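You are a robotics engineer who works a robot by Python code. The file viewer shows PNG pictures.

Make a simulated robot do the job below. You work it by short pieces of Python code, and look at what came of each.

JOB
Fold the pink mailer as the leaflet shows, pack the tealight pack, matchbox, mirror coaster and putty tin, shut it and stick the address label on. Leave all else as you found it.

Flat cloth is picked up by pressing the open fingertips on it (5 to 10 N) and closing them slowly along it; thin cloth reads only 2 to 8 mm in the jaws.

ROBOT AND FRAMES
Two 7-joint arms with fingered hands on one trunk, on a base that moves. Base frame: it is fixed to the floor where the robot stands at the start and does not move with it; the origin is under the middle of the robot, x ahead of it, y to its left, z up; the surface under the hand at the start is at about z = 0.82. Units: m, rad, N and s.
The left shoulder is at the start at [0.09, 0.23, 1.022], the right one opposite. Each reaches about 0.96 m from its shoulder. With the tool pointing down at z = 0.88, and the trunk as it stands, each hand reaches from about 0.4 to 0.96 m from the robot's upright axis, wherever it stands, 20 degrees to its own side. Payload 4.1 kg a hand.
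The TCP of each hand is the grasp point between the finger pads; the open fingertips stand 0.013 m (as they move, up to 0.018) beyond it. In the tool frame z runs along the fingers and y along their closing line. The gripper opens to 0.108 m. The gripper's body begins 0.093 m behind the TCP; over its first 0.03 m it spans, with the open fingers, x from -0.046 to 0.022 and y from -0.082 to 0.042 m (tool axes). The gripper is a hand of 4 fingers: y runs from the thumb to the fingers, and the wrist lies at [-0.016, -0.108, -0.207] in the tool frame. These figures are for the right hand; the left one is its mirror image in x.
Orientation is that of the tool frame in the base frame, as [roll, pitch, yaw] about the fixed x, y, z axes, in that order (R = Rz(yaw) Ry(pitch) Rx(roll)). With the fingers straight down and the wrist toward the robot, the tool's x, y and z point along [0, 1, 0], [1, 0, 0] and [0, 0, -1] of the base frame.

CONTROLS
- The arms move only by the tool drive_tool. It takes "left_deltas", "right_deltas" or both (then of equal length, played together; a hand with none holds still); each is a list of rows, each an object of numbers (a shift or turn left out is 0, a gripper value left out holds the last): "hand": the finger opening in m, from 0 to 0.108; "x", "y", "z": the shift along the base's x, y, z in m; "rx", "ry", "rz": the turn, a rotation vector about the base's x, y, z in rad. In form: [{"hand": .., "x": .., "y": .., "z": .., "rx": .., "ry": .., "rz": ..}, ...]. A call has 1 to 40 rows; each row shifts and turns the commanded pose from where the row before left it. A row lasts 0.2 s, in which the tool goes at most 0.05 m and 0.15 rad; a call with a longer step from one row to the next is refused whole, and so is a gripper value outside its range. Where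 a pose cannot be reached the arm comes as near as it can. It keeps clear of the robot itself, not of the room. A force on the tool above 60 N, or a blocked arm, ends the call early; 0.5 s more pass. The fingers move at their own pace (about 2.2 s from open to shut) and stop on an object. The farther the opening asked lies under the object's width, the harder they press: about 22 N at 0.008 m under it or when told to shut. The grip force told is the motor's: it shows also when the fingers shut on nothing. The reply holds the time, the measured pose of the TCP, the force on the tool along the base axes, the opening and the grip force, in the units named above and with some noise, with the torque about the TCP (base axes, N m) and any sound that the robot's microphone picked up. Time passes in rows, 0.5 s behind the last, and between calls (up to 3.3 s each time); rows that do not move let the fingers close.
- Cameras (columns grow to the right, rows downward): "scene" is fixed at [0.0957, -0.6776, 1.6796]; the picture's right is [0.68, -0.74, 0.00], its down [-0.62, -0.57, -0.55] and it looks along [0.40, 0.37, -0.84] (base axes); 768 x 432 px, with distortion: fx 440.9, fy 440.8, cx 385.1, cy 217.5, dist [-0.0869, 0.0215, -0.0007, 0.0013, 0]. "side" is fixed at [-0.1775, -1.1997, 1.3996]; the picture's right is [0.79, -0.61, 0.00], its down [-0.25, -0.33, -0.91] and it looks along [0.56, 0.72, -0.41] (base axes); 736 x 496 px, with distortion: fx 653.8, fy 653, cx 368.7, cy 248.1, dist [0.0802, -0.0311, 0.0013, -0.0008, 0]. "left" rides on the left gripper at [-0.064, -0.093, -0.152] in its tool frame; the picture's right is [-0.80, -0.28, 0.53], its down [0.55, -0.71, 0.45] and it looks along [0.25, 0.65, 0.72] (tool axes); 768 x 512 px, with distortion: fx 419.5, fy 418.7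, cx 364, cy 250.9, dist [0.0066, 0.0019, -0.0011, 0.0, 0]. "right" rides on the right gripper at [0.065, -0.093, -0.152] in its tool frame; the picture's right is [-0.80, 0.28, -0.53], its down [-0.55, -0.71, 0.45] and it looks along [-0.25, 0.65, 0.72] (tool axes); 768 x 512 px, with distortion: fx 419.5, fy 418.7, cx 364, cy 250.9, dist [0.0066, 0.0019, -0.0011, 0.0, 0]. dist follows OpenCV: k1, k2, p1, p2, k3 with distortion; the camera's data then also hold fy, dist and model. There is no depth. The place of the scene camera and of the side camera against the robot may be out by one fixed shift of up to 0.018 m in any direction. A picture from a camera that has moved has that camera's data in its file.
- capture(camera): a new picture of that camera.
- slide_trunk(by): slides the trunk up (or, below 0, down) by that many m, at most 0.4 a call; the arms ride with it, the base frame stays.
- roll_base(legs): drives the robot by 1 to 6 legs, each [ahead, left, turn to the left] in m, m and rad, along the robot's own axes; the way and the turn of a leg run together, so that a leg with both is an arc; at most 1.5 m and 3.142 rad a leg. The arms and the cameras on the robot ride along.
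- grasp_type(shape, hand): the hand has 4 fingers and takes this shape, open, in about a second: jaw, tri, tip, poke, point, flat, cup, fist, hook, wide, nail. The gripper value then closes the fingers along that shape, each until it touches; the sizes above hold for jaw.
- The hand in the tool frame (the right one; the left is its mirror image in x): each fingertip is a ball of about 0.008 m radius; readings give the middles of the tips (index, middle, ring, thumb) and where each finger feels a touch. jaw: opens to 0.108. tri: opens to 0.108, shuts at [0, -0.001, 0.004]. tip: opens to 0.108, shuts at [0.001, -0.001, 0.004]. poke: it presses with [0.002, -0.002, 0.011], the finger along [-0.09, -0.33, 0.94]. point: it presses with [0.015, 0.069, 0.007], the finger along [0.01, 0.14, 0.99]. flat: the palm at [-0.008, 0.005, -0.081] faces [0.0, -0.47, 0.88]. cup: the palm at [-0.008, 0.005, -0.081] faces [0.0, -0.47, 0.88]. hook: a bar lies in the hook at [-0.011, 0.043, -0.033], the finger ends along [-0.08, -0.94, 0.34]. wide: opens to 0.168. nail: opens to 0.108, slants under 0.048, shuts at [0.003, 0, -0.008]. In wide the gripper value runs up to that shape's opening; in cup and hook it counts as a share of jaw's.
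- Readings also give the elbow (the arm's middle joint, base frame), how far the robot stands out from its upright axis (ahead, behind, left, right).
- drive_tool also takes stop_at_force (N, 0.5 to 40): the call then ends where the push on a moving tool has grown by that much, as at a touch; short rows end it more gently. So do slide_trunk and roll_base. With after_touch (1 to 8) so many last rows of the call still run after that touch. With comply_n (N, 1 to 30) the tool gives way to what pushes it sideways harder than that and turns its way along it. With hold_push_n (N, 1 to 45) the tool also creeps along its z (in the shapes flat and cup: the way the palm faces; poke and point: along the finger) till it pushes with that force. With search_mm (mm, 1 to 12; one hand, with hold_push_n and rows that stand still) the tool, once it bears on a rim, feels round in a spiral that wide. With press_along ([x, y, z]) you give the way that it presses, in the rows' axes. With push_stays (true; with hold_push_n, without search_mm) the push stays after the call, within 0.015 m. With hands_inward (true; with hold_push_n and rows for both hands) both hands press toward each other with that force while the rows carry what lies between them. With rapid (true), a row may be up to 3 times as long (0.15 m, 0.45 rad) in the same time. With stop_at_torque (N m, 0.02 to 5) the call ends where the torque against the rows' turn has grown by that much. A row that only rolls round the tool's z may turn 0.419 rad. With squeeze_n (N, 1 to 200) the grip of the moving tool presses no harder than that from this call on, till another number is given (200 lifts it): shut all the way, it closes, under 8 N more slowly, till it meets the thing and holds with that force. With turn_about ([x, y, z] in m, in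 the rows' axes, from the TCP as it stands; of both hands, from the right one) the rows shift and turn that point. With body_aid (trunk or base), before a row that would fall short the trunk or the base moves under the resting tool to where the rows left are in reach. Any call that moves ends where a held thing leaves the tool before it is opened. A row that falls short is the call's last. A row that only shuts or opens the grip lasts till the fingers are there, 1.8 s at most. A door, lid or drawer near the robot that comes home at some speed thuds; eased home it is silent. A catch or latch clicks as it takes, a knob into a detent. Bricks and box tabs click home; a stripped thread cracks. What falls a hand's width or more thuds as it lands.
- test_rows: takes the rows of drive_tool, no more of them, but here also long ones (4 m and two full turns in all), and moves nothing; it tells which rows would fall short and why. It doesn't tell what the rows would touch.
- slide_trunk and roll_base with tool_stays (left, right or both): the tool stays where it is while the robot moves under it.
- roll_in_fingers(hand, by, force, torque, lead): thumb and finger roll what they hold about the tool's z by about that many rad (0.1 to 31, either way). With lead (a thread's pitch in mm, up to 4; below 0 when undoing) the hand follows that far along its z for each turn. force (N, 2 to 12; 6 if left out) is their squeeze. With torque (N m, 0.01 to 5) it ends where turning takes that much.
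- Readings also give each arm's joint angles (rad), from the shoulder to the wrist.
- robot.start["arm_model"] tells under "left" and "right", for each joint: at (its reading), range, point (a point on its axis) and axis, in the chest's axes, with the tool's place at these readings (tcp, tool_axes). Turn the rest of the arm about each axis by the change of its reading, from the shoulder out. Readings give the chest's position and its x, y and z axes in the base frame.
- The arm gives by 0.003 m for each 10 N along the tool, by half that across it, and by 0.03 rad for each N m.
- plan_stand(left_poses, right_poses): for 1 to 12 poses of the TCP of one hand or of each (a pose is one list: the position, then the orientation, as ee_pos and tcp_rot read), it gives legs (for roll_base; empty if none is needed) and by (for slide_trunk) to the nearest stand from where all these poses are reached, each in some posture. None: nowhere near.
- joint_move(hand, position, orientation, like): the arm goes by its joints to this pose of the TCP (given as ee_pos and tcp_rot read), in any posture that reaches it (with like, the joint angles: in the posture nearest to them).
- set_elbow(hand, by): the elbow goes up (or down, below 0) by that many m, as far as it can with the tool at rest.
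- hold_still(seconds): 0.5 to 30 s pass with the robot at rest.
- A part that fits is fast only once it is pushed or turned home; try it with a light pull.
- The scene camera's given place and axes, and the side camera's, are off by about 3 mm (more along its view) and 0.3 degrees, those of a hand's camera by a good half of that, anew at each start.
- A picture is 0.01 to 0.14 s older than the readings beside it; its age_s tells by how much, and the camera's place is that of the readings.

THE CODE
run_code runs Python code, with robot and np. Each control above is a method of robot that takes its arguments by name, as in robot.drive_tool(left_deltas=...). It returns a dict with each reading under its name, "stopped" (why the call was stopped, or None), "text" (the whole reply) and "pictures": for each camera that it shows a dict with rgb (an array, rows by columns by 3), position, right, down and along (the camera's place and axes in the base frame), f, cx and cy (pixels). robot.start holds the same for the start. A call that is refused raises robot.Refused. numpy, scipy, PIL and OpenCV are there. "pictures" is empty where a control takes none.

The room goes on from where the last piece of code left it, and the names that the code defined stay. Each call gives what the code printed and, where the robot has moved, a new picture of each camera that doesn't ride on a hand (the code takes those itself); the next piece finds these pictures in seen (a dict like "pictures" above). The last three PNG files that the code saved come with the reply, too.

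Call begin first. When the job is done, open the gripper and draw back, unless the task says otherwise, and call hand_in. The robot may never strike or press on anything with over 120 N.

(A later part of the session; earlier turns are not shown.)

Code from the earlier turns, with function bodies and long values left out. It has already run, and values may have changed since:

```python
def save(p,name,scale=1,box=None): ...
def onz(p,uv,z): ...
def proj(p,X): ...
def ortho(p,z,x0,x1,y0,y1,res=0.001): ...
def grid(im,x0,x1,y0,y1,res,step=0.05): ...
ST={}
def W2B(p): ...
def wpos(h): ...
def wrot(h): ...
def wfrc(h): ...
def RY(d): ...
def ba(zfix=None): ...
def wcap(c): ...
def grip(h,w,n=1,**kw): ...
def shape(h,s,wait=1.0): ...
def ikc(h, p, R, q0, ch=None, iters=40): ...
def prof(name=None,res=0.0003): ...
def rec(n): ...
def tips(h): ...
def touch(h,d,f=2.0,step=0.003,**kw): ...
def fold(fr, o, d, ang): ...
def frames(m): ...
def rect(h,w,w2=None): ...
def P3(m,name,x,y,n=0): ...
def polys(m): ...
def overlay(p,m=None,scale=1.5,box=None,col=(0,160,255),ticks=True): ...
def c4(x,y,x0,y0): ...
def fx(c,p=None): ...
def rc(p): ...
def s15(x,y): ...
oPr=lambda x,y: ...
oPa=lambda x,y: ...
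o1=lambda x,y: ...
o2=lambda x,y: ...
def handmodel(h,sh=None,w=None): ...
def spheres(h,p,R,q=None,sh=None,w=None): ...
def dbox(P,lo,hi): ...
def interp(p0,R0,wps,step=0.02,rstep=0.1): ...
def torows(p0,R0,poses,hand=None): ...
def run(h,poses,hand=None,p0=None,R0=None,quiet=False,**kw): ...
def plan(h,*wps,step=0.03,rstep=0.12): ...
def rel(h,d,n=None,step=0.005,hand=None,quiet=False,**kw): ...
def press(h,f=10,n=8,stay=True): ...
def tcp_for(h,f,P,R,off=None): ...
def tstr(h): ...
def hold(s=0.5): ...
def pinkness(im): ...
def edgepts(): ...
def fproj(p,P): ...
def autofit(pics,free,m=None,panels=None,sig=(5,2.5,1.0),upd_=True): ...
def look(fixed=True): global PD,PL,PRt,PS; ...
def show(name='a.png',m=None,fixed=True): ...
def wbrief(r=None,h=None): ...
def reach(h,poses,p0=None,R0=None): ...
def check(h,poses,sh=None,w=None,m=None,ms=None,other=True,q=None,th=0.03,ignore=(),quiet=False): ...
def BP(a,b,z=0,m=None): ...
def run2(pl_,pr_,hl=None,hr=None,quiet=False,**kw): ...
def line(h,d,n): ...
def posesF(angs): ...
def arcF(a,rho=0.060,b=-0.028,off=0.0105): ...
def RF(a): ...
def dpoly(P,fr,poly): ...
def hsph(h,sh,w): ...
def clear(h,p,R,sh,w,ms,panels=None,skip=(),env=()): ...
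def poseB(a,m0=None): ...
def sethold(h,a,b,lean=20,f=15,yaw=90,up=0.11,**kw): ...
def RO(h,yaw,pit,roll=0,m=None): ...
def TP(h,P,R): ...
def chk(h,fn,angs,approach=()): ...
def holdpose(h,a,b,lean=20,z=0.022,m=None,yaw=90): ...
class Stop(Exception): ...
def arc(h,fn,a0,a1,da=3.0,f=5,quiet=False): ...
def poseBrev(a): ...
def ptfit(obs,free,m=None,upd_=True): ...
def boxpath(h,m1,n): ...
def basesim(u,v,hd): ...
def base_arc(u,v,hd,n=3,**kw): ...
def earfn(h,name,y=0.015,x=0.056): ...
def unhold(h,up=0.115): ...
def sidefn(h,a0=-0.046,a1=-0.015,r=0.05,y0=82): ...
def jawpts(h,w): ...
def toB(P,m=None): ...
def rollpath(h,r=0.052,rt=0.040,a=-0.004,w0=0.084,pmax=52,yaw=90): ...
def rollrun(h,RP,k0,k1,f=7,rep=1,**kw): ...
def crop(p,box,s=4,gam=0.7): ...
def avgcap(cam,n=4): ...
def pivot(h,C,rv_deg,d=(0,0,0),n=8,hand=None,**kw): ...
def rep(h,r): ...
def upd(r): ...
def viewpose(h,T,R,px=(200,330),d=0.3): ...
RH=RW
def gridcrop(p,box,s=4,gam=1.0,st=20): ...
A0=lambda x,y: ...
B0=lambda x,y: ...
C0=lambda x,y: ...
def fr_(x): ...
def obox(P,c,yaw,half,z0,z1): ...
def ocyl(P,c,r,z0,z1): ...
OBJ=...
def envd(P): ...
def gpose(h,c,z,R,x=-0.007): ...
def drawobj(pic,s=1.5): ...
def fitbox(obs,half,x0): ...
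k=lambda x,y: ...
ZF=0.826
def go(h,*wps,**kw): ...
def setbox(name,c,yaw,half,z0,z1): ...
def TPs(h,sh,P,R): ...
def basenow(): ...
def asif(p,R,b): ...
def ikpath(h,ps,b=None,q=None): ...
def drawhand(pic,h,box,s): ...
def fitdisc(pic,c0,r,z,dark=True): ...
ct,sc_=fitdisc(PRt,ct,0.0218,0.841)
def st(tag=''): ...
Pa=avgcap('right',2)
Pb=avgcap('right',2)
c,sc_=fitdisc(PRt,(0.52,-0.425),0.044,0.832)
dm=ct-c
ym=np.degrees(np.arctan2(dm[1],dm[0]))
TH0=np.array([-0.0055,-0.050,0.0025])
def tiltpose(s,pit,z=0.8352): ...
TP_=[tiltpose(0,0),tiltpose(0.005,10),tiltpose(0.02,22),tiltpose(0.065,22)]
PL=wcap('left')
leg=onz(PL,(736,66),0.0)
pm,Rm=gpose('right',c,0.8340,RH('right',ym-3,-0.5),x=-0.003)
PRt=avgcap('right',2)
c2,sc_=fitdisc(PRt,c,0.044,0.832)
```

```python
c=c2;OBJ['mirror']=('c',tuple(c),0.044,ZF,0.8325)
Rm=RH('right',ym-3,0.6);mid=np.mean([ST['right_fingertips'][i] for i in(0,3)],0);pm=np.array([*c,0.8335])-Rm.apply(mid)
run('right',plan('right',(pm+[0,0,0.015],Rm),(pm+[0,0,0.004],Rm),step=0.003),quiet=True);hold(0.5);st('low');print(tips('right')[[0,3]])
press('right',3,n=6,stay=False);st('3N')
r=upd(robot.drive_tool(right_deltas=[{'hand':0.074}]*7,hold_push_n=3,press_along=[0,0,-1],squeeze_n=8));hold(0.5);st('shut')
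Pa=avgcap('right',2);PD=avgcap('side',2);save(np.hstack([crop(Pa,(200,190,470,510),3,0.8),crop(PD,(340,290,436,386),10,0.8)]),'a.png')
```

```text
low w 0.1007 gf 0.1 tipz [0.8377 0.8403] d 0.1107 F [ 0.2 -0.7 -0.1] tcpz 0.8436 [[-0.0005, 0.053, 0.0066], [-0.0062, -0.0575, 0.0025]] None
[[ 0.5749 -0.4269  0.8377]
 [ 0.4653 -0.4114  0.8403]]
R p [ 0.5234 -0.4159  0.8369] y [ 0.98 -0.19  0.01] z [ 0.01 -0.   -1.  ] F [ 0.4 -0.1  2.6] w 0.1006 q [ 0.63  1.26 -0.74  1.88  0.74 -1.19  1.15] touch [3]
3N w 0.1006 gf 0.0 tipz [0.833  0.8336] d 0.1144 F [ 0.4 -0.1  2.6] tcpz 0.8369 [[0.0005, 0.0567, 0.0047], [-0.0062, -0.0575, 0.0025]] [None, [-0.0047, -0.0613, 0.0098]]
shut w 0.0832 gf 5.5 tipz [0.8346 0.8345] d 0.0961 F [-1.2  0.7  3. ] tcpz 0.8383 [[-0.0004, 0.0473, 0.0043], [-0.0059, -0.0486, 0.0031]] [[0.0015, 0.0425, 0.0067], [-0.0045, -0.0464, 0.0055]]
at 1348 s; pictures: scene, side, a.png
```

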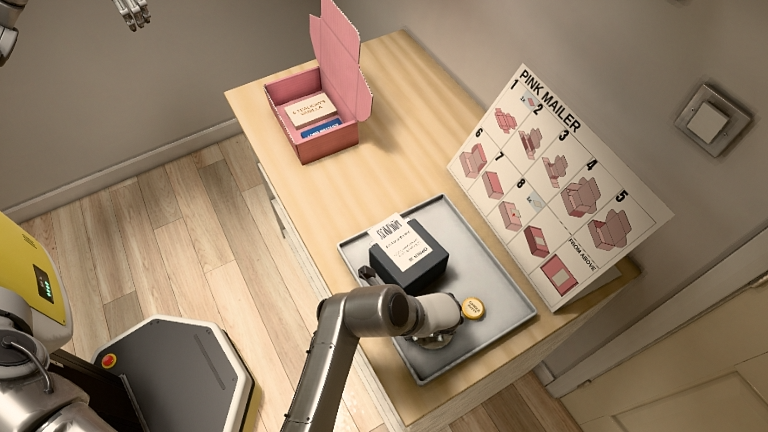

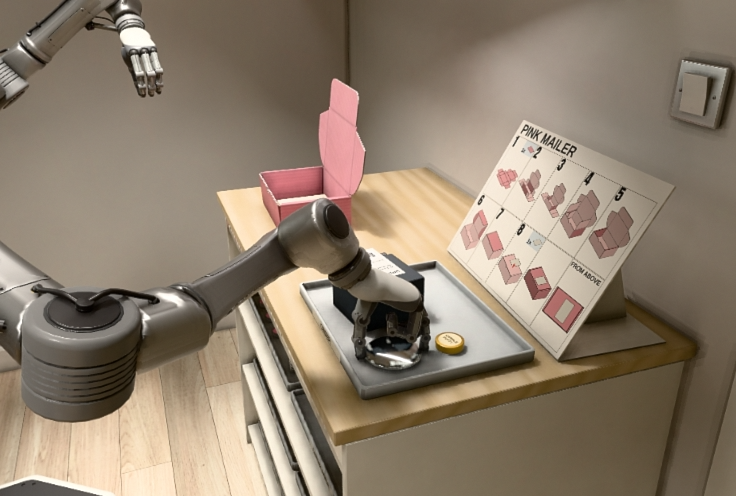

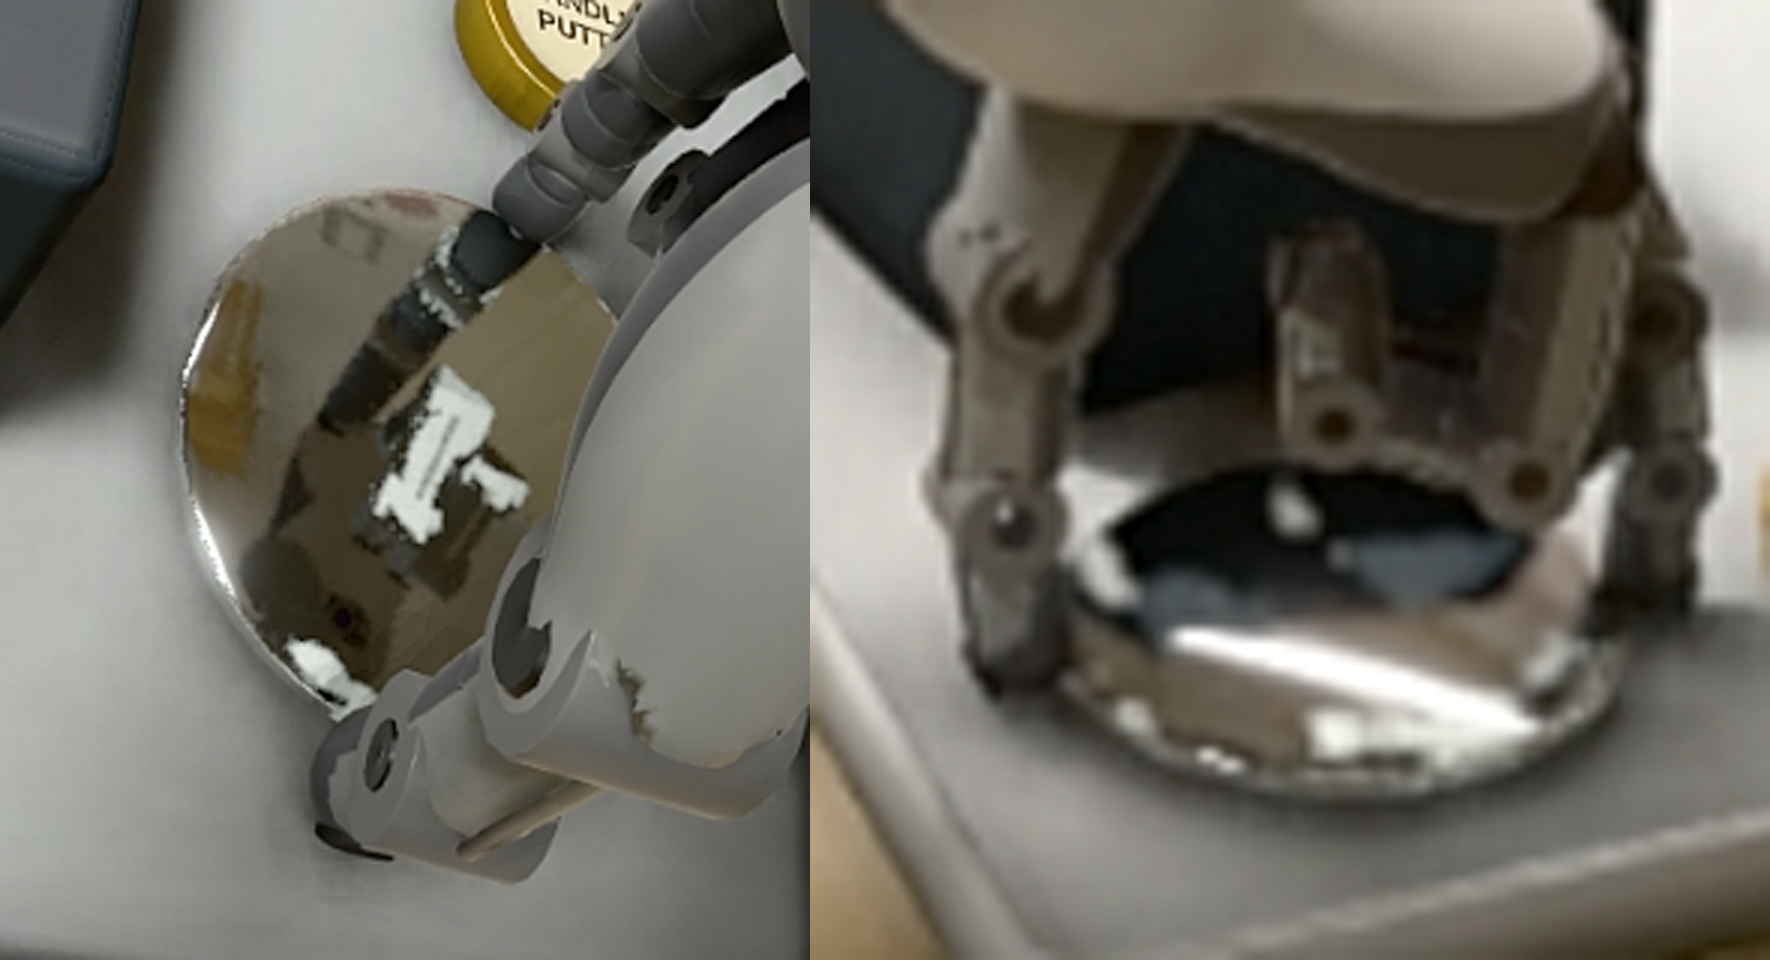

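```python
p0=wpos('right');T=tips('right')[[0,3]].mean(0);tgt=np.array([0.5465,-0.4525])
ps=plan('right',(p0+[0.004,tgt[1]-T[1],0],None),(p0+[tgt[0]-T[0],tgt[1]-T[1],0],None),step=0.004)
r=run('right',ps,hold_push_n=3,press_along=[0,0,-1]);st()
grip('right',0.094,n=2,squeeze_n=200);rel('right',[0,0,0.03],step=0.01,quiet=True)
go('right',(np.array([0.61,-0.49,0.93]),RH('right',20,0)));shape('right','point',0.8);PRt=avgcap('right',3)
c,sc_=fitdisc(PRt,tgt,0.044,0.832);print(c,sc_);OBJ['mirror']=('c',tuple(c),0.044,ZF,0.8325)
ct,sc_=fitdisc(PRt,ct,0.0218,0.841);print(ct,sc_);OBJ['tin']=('c',tuple(ct),0.022,ZF,0.841);save(drawobj(PRt),'a.png')
save(grid(ortho(PRt,0.8325,0.48,0.66,-0.52,-0.38,0.0002),0.48,0.66,-0.52,-0.38,0.0002,0.01),'b.png')
```

```text
R p [ 0.5476 -0.4498  0.8383] y [ 0.98 -0.19  0.01] z [ 0.01 -0.   -1.  ] F [-2.   0.8  3.5] w 0.0843 q [ 0.65  1.26 -0.73  1.76  0.8  -1.13  1.04] touch [0, 3]
 w 0.0843 gf 5.3 tipz [0.8345 0.8346] d 0.097 F [-2.   0.8  3.5] tcpz 0.8383 [[0.0011, 0.0481, 0.0044], [-0.0059, -0.0486, 0.0031]] [[0.0012, 0.0435, 0.0066], [-0.0065, -0.0448, 0.0057]]
  chk right n 5 jm 0.81  
R p [ 0.6116 -0.4905  0.9272] y [ 0.94  0.34 -0.  ] z [-0.01  0.   -1.  ] F [-0.5 -0.2  0.2] w 0.0933 q [ 0.93  1.24 -0.68  1.32  1.42 -1.09  0.01] touch []
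[ 0.5475 -0.4542] 49.188694278528835
[ 0.6091 -0.4296] 45.86679228975412
at 1358 s; pictures: scene, side, a.png, b.png
```

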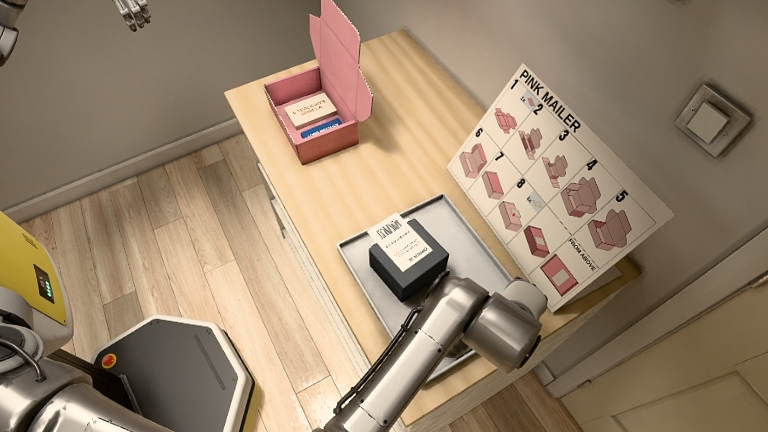

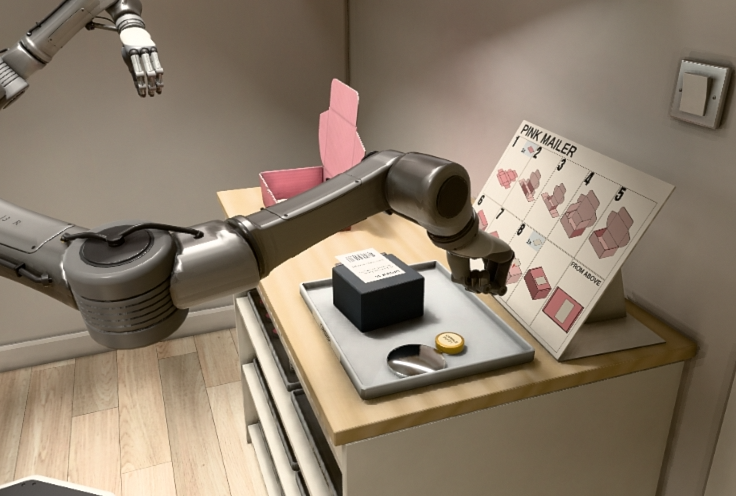

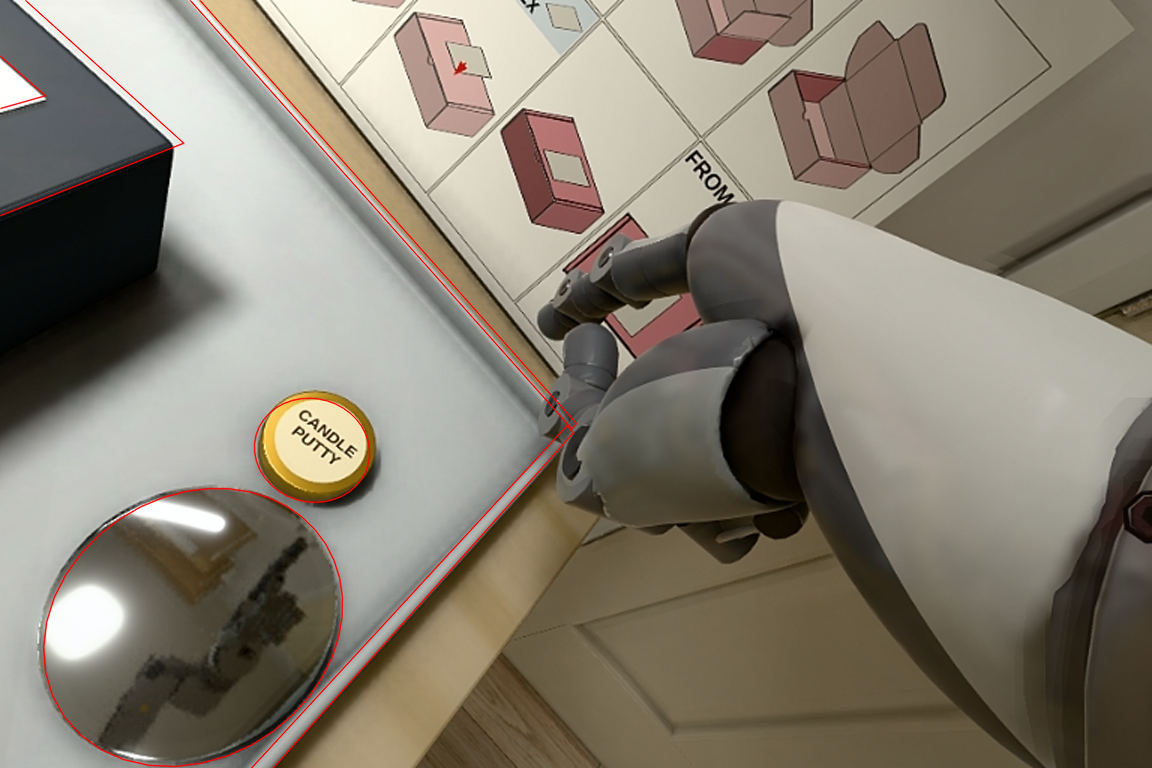

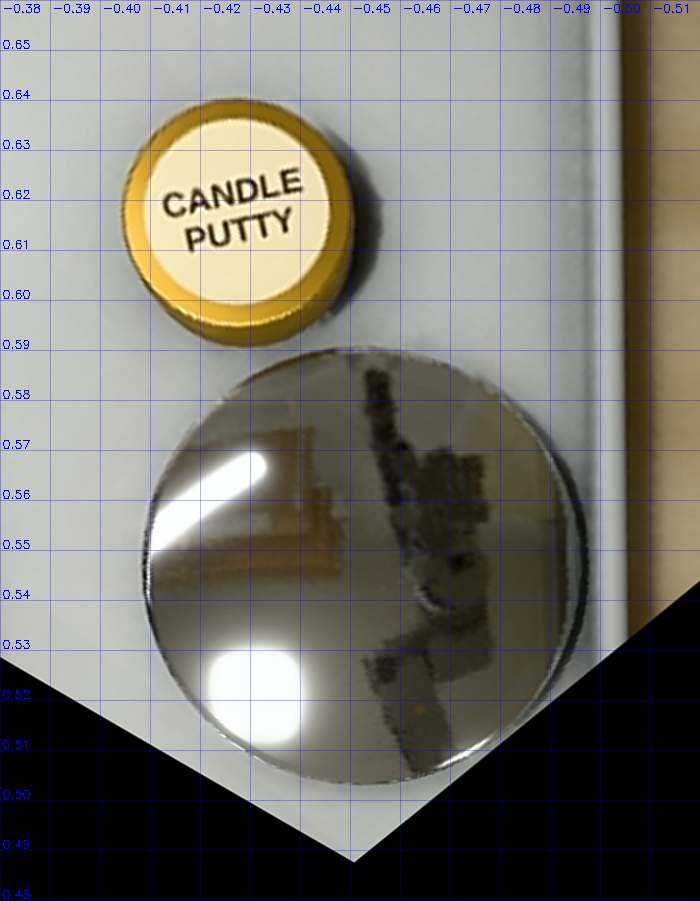

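```python
c=np.array([0.547,-0.452]);ct=np.array([0.6145,-0.428]);OBJ['mirror']=('c',tuple(c),0.0437,ZF,0.8325);OBJ['tin']=('c',tuple(ct),0.022,ZF,0.841)
R=RH('right',0,12);I_=np.array(ST['right_fingertips'][0]);print(I_)
g=np.array([0.5445,-0.3975,0.832]);p0=g-R.apply(I_)
go('right',(p0+[0,-0.02,0.09],R),(p0+[0,0,0.01],R),free=0.001);hold(0.5);print(tips('right')[0])
r=touch('right',[0,0,-0.015],f=1.8,step=0.001);hold(0.5);print(bool(r['stopped']),tips('right')[[0,3]],ST['right_touch'],ST['right_mean force'])
rel('right',[0,0,0.0004],quiet=True)
r=touch('right',[0,-0.016,0],f=2.5,step=0.001);hold(0.5);print(bool(r['stopped']),tips('right')[0],ST['right_touch'],wfrc('right'),ST['right_fingertips'][0])
Pa=avgcap('right',2);PD=avgcap('side',2);save(np.hstack([crop(Pa,(200,130,470,450),3,0.8),crop(PD,(370,290,466,386),10,0.8)]),'a.png')
```

```text
[0.0145 0.0681 0.001 ]
  chk right n 8 jm 0.40  mirror:7(idxTIP@7) floor:8(idxTIP@7) table:14(idxTIP@7) rimN:15(thumb1@7) disp:43(idx0@7)
R p [ 0.4781 -0.4132  0.8312] y [ 0.98 -0.    0.21] z [ 0.21 -0.   -0.98] F [-0.4  0.8  0. ] w 0.1038 q [ 0.33  1.35 -0.61  2.07  0.47 -0.94  1.18] touch []
[ 0.545  -0.3982  0.8442]
True [[ 0.5426 -0.3985  0.8324]
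 [ 0.5038 -0.4028  0.8526]] [[0.0156, 0.067, 0.0057], None, None, None] [0.52, -0.19, 1.93]
True [ 0.5428 -0.404   0.8312] [[0.0108, 0.0662, 0.0015], None, None, None] [0.4412 2.5564 0.3   ] [0.0147, 0.0667, 0.0002]
at 1367 s; pictures: scene, side, a.png
```

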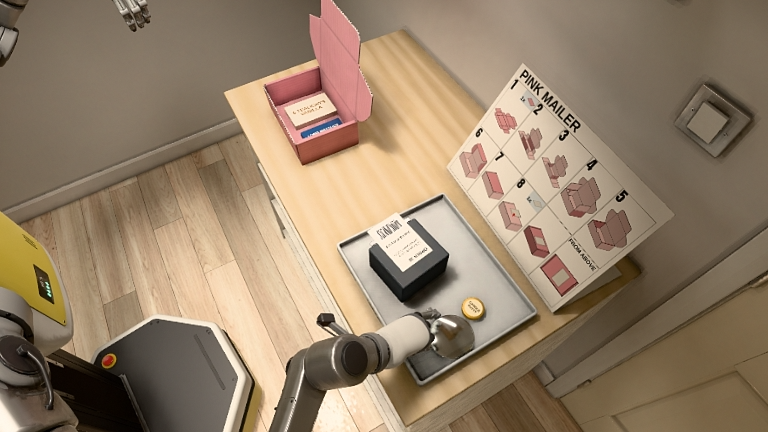

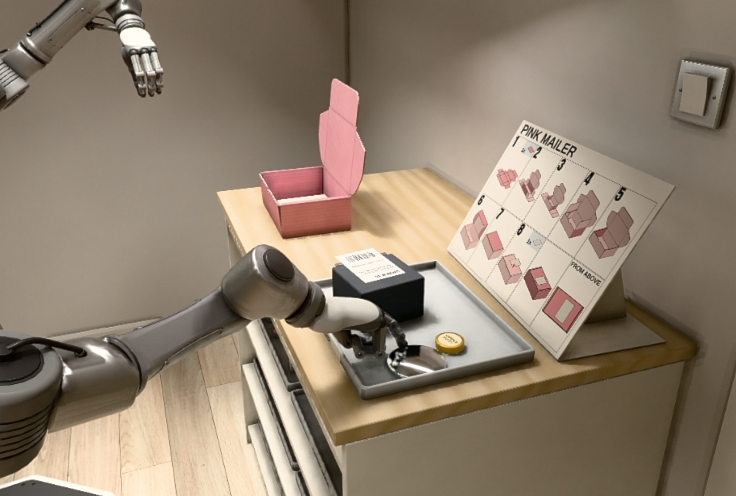

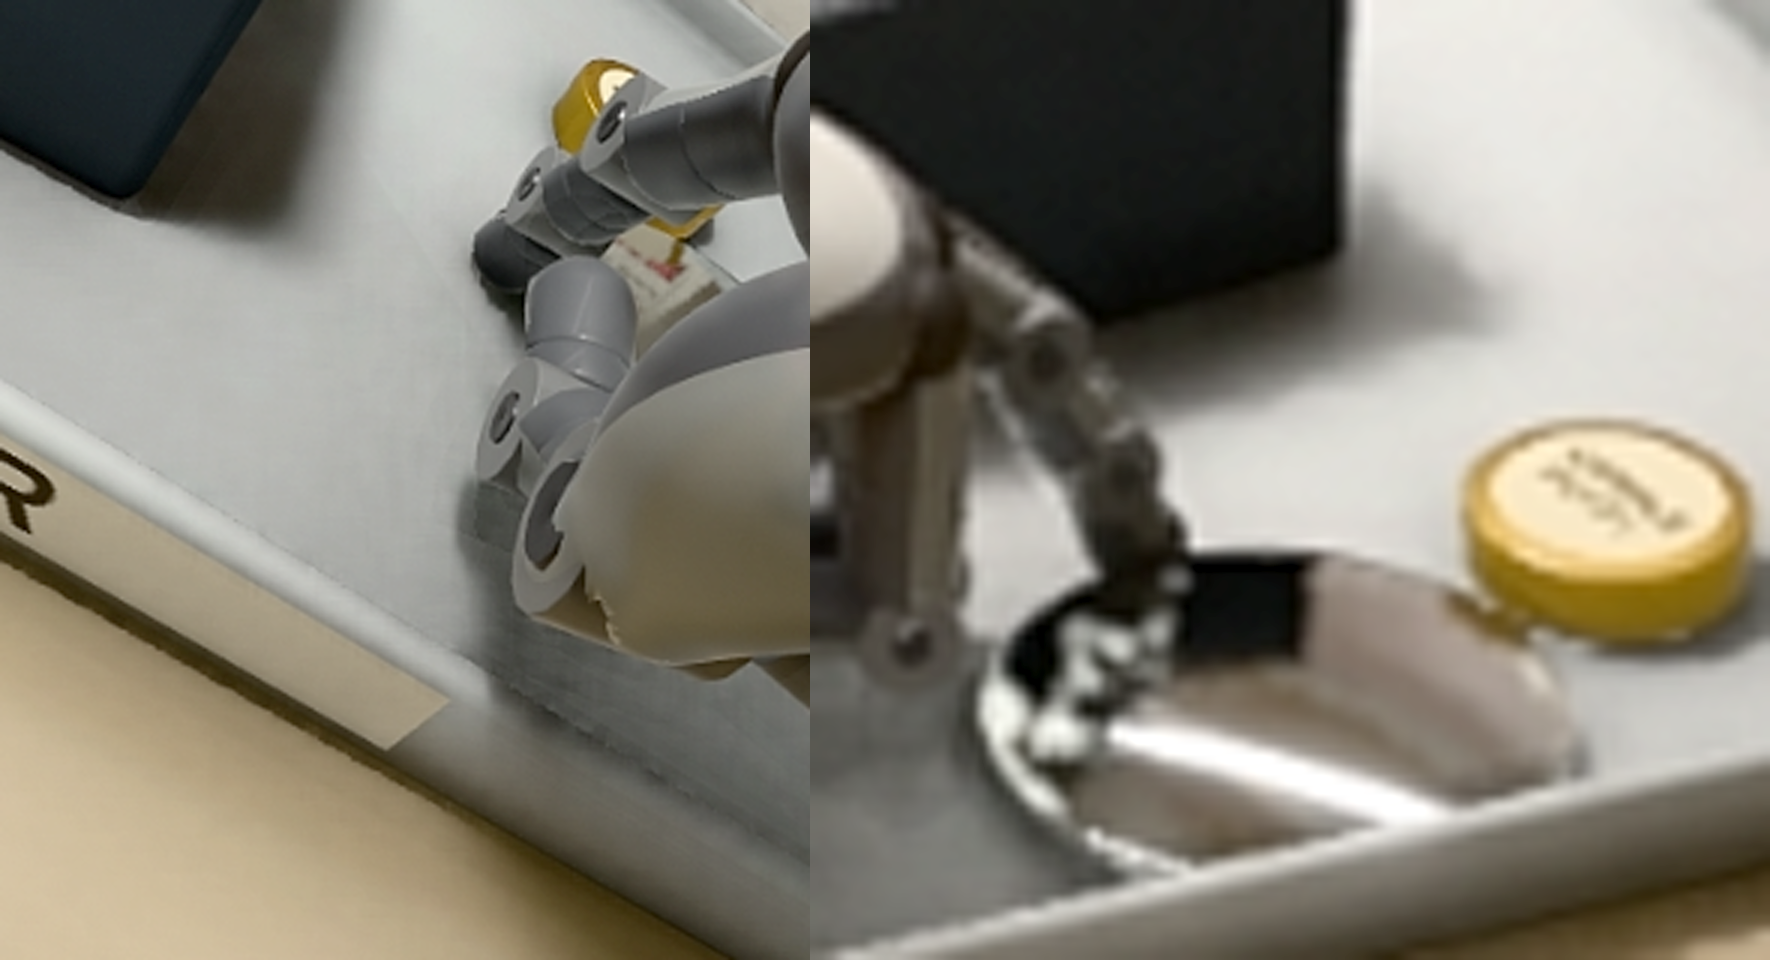

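```python
PV=[float(x) for x in W2B([0,-1,0])]
def lever(t0,t1,du=0,n=8,f=3.5):
    p0,R=wpos('right'),wrot('right');a0=np.radians(t0)
    ps=[(p0+[du*(i+1)/n,0.0935*(np.cos(a)-np.cos(a0)),0.0935*(np.sin(a)-np.sin(a0))],R) for i,a in enumerate(np.radians(np.linspace(t0,t1,n+1)[1:]))]
    r=run('right',ps,quiet=True,hold_push_n=f,press_along=PV);print(r['stopped'],tips('right')[0],ST['right_touch'],ST['right_fingertips'][0],wfrc('right').round(1));return r
upd(robot.drive_tool(right_deltas=[{}]*3,hold_push_n=3.5,press_along=PV));print(tips('right')[0],wfrc('right'))
lever(0,13,n=7)
PD=wcap('side');PS=wcap('scene');save(np.hstack([crop(PS,(400,280,496,376),8,0.8),crop(PD,(370,290,466,386),8,0.8)]),'a.png')
```

```text
[ 0.5431 -0.4038  0.8314] [-0.6941  2.8228  1.9   ]
None [ 0.5432 -0.405   0.8508] [[0.0095, 0.0677, 0.0007], None, None, None] [0.0152, 0.0671, 0.0002] [-0.2  2.9  0.6]
at 1370 s; pictures: scene, side, a.png
```

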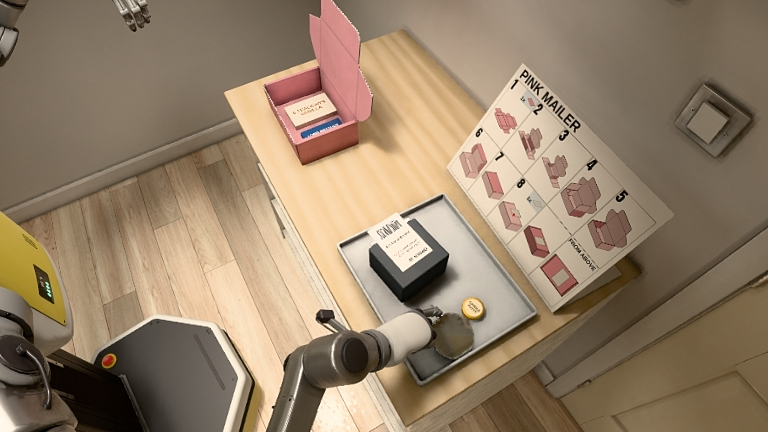

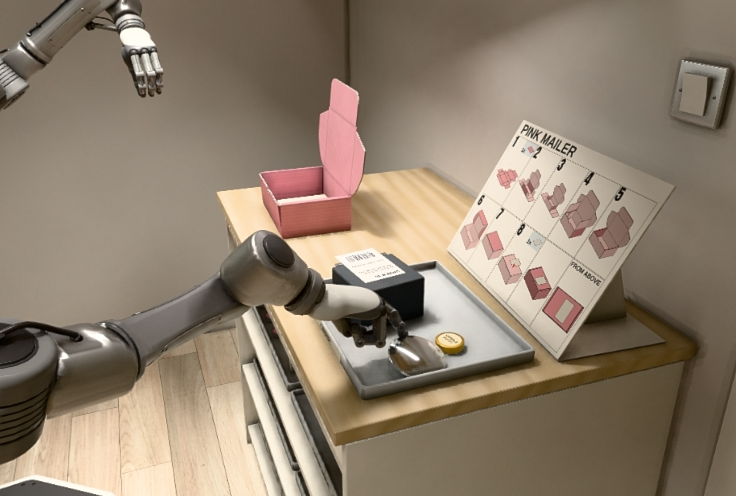

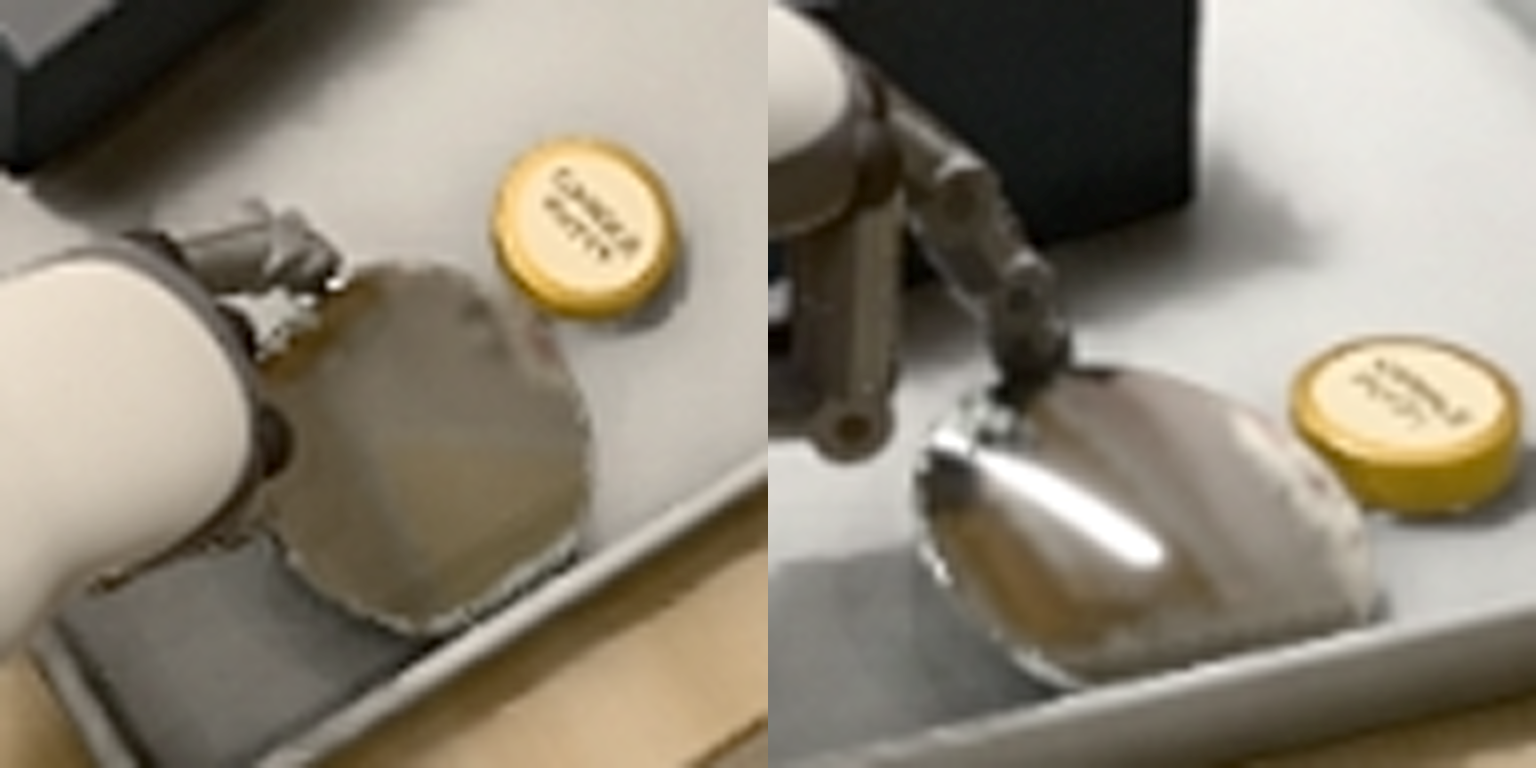

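```python
import datetime, inspect
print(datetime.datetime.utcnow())
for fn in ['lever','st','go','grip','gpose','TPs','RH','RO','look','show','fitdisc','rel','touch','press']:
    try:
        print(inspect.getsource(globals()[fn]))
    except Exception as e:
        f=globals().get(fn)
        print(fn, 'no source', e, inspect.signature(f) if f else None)
st()
look()
show('a')
```

```text
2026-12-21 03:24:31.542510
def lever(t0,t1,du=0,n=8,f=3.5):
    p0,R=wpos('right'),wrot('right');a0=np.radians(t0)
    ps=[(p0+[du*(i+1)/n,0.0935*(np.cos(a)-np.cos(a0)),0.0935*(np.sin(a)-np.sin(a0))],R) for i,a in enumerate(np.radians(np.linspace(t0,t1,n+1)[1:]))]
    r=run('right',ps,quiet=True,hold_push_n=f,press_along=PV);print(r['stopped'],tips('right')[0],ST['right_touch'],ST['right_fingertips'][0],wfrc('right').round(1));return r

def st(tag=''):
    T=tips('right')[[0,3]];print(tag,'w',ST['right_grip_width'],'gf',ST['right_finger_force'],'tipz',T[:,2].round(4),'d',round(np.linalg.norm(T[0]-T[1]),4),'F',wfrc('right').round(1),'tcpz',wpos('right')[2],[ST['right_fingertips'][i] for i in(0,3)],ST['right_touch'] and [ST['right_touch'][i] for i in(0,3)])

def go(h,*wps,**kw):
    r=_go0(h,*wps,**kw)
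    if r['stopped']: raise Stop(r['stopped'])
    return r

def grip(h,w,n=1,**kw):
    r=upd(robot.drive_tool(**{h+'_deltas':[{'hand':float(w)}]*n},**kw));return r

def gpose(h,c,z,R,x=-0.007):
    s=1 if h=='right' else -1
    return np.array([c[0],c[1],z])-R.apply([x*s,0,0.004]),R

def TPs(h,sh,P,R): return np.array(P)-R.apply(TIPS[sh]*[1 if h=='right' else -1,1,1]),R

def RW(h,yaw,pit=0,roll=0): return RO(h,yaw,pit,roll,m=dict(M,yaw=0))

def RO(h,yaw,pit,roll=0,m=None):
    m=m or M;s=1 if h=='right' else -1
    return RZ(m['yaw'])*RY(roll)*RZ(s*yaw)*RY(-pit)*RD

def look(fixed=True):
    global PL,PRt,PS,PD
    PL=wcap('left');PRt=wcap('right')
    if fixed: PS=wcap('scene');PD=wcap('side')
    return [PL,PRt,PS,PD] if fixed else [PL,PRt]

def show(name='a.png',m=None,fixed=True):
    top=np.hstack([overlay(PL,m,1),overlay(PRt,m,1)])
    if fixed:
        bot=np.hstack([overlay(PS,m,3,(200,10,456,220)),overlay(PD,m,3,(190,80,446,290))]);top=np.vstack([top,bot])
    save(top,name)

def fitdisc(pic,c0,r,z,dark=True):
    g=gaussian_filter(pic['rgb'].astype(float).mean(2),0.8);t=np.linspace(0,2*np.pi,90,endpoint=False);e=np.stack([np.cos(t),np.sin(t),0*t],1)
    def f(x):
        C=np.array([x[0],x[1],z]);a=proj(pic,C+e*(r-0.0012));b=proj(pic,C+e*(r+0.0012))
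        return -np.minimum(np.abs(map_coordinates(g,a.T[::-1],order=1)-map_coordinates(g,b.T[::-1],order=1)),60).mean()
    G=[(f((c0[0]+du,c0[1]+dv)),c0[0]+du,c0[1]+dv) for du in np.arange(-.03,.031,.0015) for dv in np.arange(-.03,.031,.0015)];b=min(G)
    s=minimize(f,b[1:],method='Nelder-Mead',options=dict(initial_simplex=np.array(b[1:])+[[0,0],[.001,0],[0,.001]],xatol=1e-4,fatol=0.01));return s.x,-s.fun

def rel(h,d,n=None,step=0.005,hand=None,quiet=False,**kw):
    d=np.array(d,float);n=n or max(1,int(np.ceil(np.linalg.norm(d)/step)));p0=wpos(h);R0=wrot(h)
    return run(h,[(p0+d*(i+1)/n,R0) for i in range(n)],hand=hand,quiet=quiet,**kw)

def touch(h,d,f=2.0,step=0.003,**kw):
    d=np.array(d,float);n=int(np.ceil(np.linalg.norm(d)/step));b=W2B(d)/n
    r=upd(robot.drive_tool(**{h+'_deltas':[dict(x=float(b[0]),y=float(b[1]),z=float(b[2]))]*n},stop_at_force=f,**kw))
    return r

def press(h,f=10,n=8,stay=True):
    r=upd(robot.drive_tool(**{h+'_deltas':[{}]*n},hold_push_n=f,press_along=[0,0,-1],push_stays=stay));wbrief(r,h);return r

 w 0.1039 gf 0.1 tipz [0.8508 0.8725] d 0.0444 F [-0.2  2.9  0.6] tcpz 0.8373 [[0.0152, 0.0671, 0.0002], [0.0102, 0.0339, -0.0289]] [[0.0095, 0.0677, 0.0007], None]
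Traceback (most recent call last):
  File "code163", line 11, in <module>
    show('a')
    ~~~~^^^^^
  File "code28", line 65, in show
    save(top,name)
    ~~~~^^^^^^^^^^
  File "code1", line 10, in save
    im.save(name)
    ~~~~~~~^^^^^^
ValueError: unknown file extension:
at 1370 s; pictures: none, as the robot has not moved
```

```python
show('a.png')
print(OBJ)
```

```text
{'mirror': ('c', (np.float64(0.547), np.float64(-0.452)), 0.0437, 0.826, 0.8325), 'disp': ('b', (0.549, -0.2835), 8.6, (0.0605, 0.056), 0.826, 0.9015), 'label': ('b', (0.544, -0.255), 8.8, (0.038, 0.057), 0.9, 0.9035), 'rimF': ('b', (0.7185, -0.33), 1.0, (0.0025, 0.168), 0.8205, 0.8425), 'rimL': ('b', (0.575, -0.1662), 0.6, (0.144, 0.0025), 0.8205, 0.8425), 'rimR': ('b', (0.578, -0.5005), 1.2, (0.14, 0.0025), 0.8205, 0.8425), 'rimN': ('b', (0.4435, -0.335), 1.0, (0.0025, 0.168), 0.8205, 0.8425), 'floor': ('b', (0.576, -0.332), 0.8, (0.142, 0.165), 0.8205, 0.826), 'tea': ('b', (np.float64(0.560949268619856), np.float64(0.24162597337442263)), -1.285521101471229, (0.06, 0.04), 0.8233, 0.8393), 'match': ('b', (np.float64(0.5583830744203605), np.float64(0.15461245615651387)), -1.285521101471229, (0.055, 0.022), 0.8233, 0.8353), 'tin': ('c', (np.float64(0.6145), np.float64(-0.428)), 0.022, 0.826, 0.841)}
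at 1370 s; pictures: a.png
```

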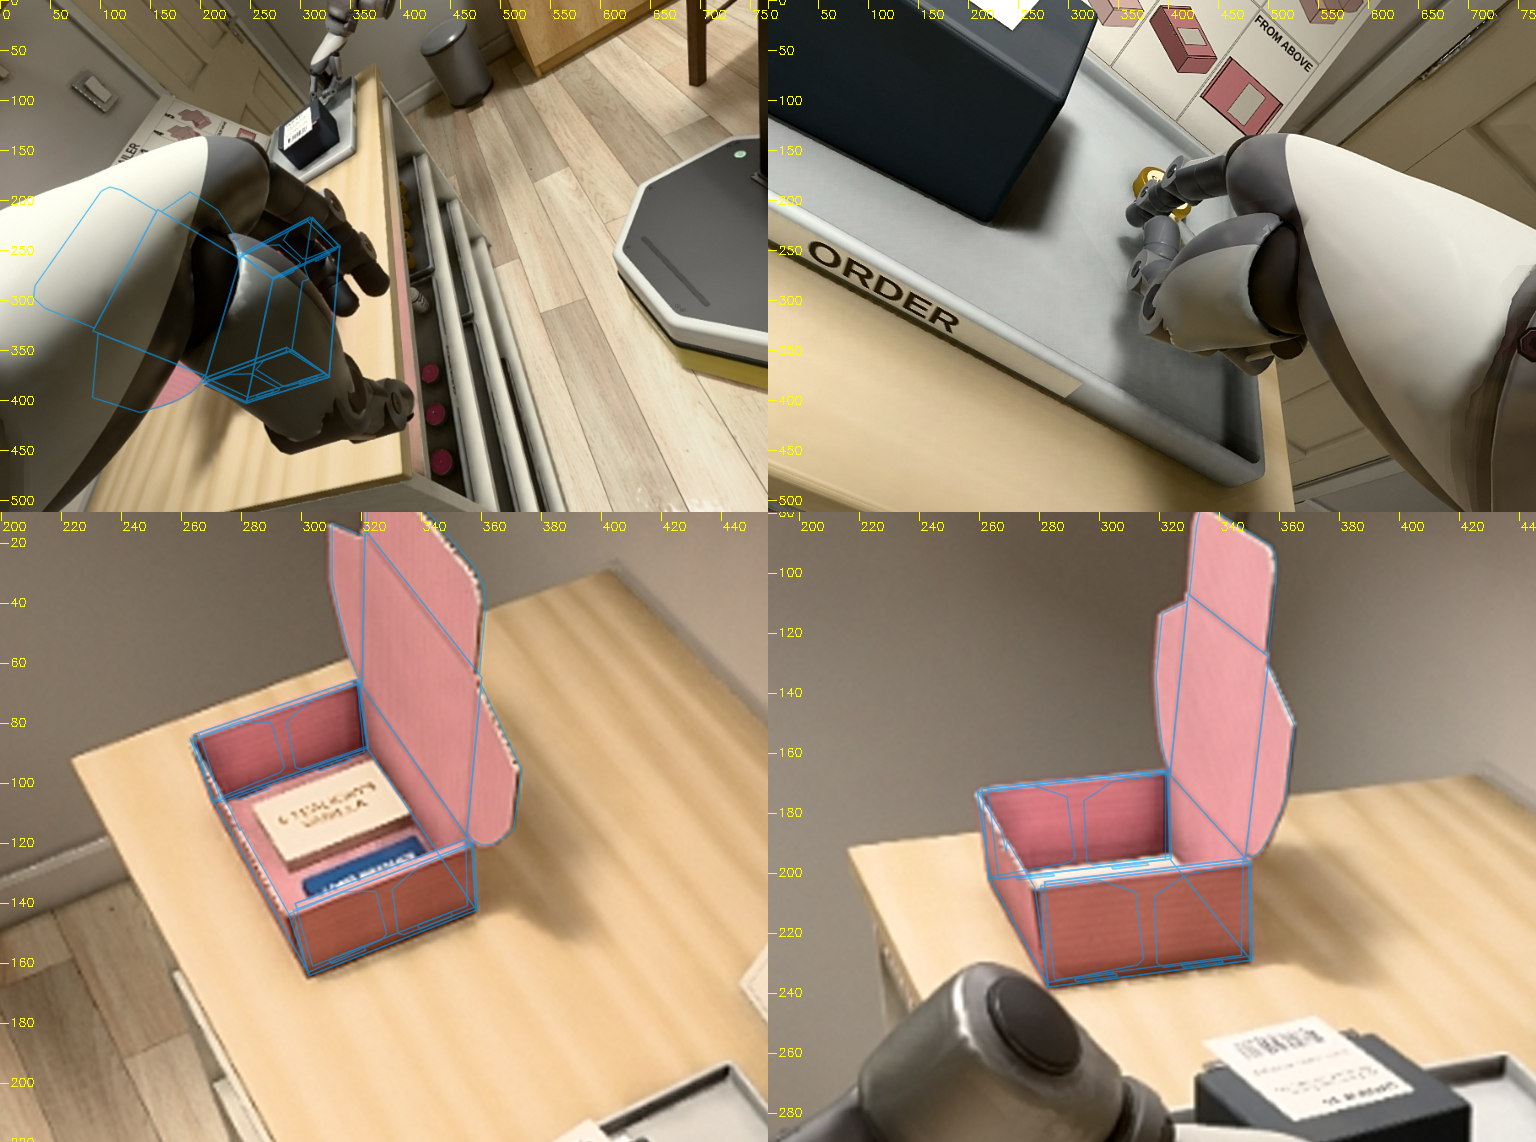

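```python
def mview(name='a.png',C=(0.56,-0.44,0.84),n=3):
    global PL,PRt,PS,PD
    PRt=avgcap('right',n);PS=avgcap('scene',n);PD=avgcap('side',n);PL=avgcap('left',n)
    ims=[]
    for p,hw,s in((PRt,96,4),(PS,48,8),(PD,64,6),(PL,48,8)):
        c=proj(p,np.array([C]))[0];H,W_=p['rgb'].shape[:2]
        x=int(np.clip(c[0]-hw,0,W_-2*hw));y=int(np.clip(c[1]-hw*0.75,0,H-1.5*hw))
        ims.append(gridcrop(p,(x,y,x+2*hw,y+int(1.5*hw)),s,0.8))
    save(np.vstack([np.hstack(ims[:2]),np.hstack(ims[2:])]),name)
mview()
```

```text
at 1370 s; pictures: a.png
```

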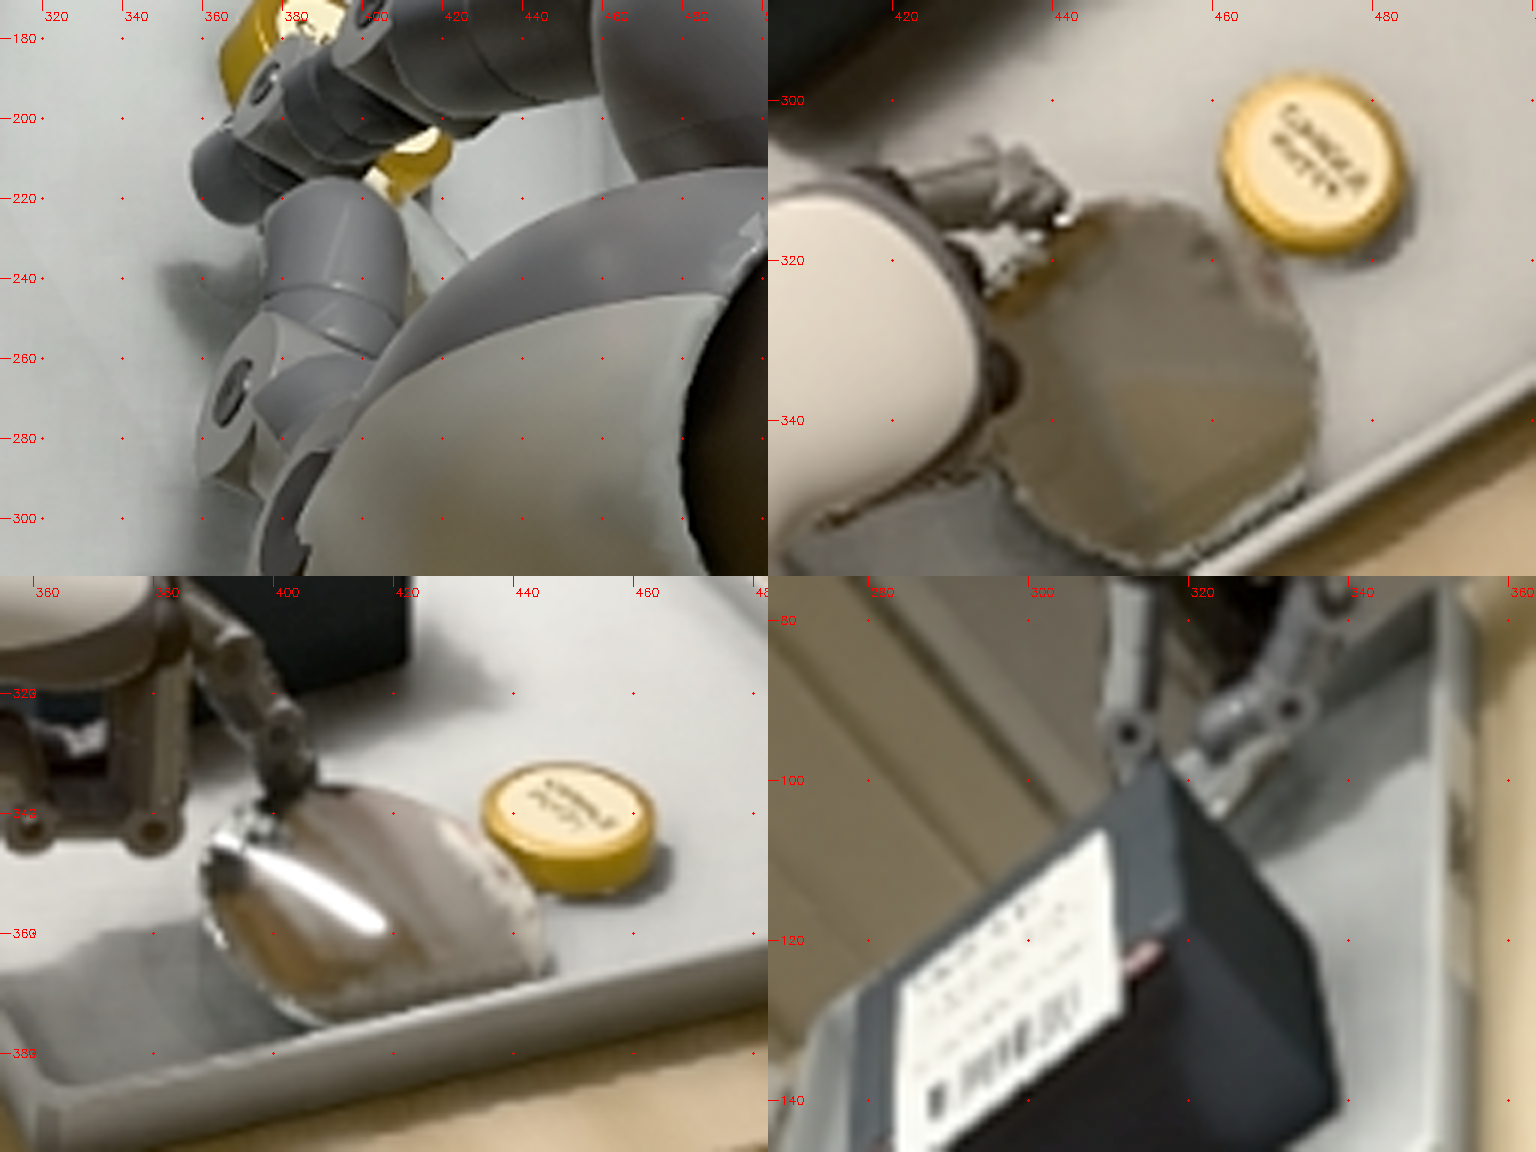

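```python
r=lever(13,25)
mview()
```

```text
None [ 0.5431 -0.4115  0.87  ] [[0.0087, 0.0676, 0.0027], None, None, None] [0.0153, 0.0681, 0.0003] [-0.   0.1  0.4]
at 1372 s; pictures: scene, side, a.png
```

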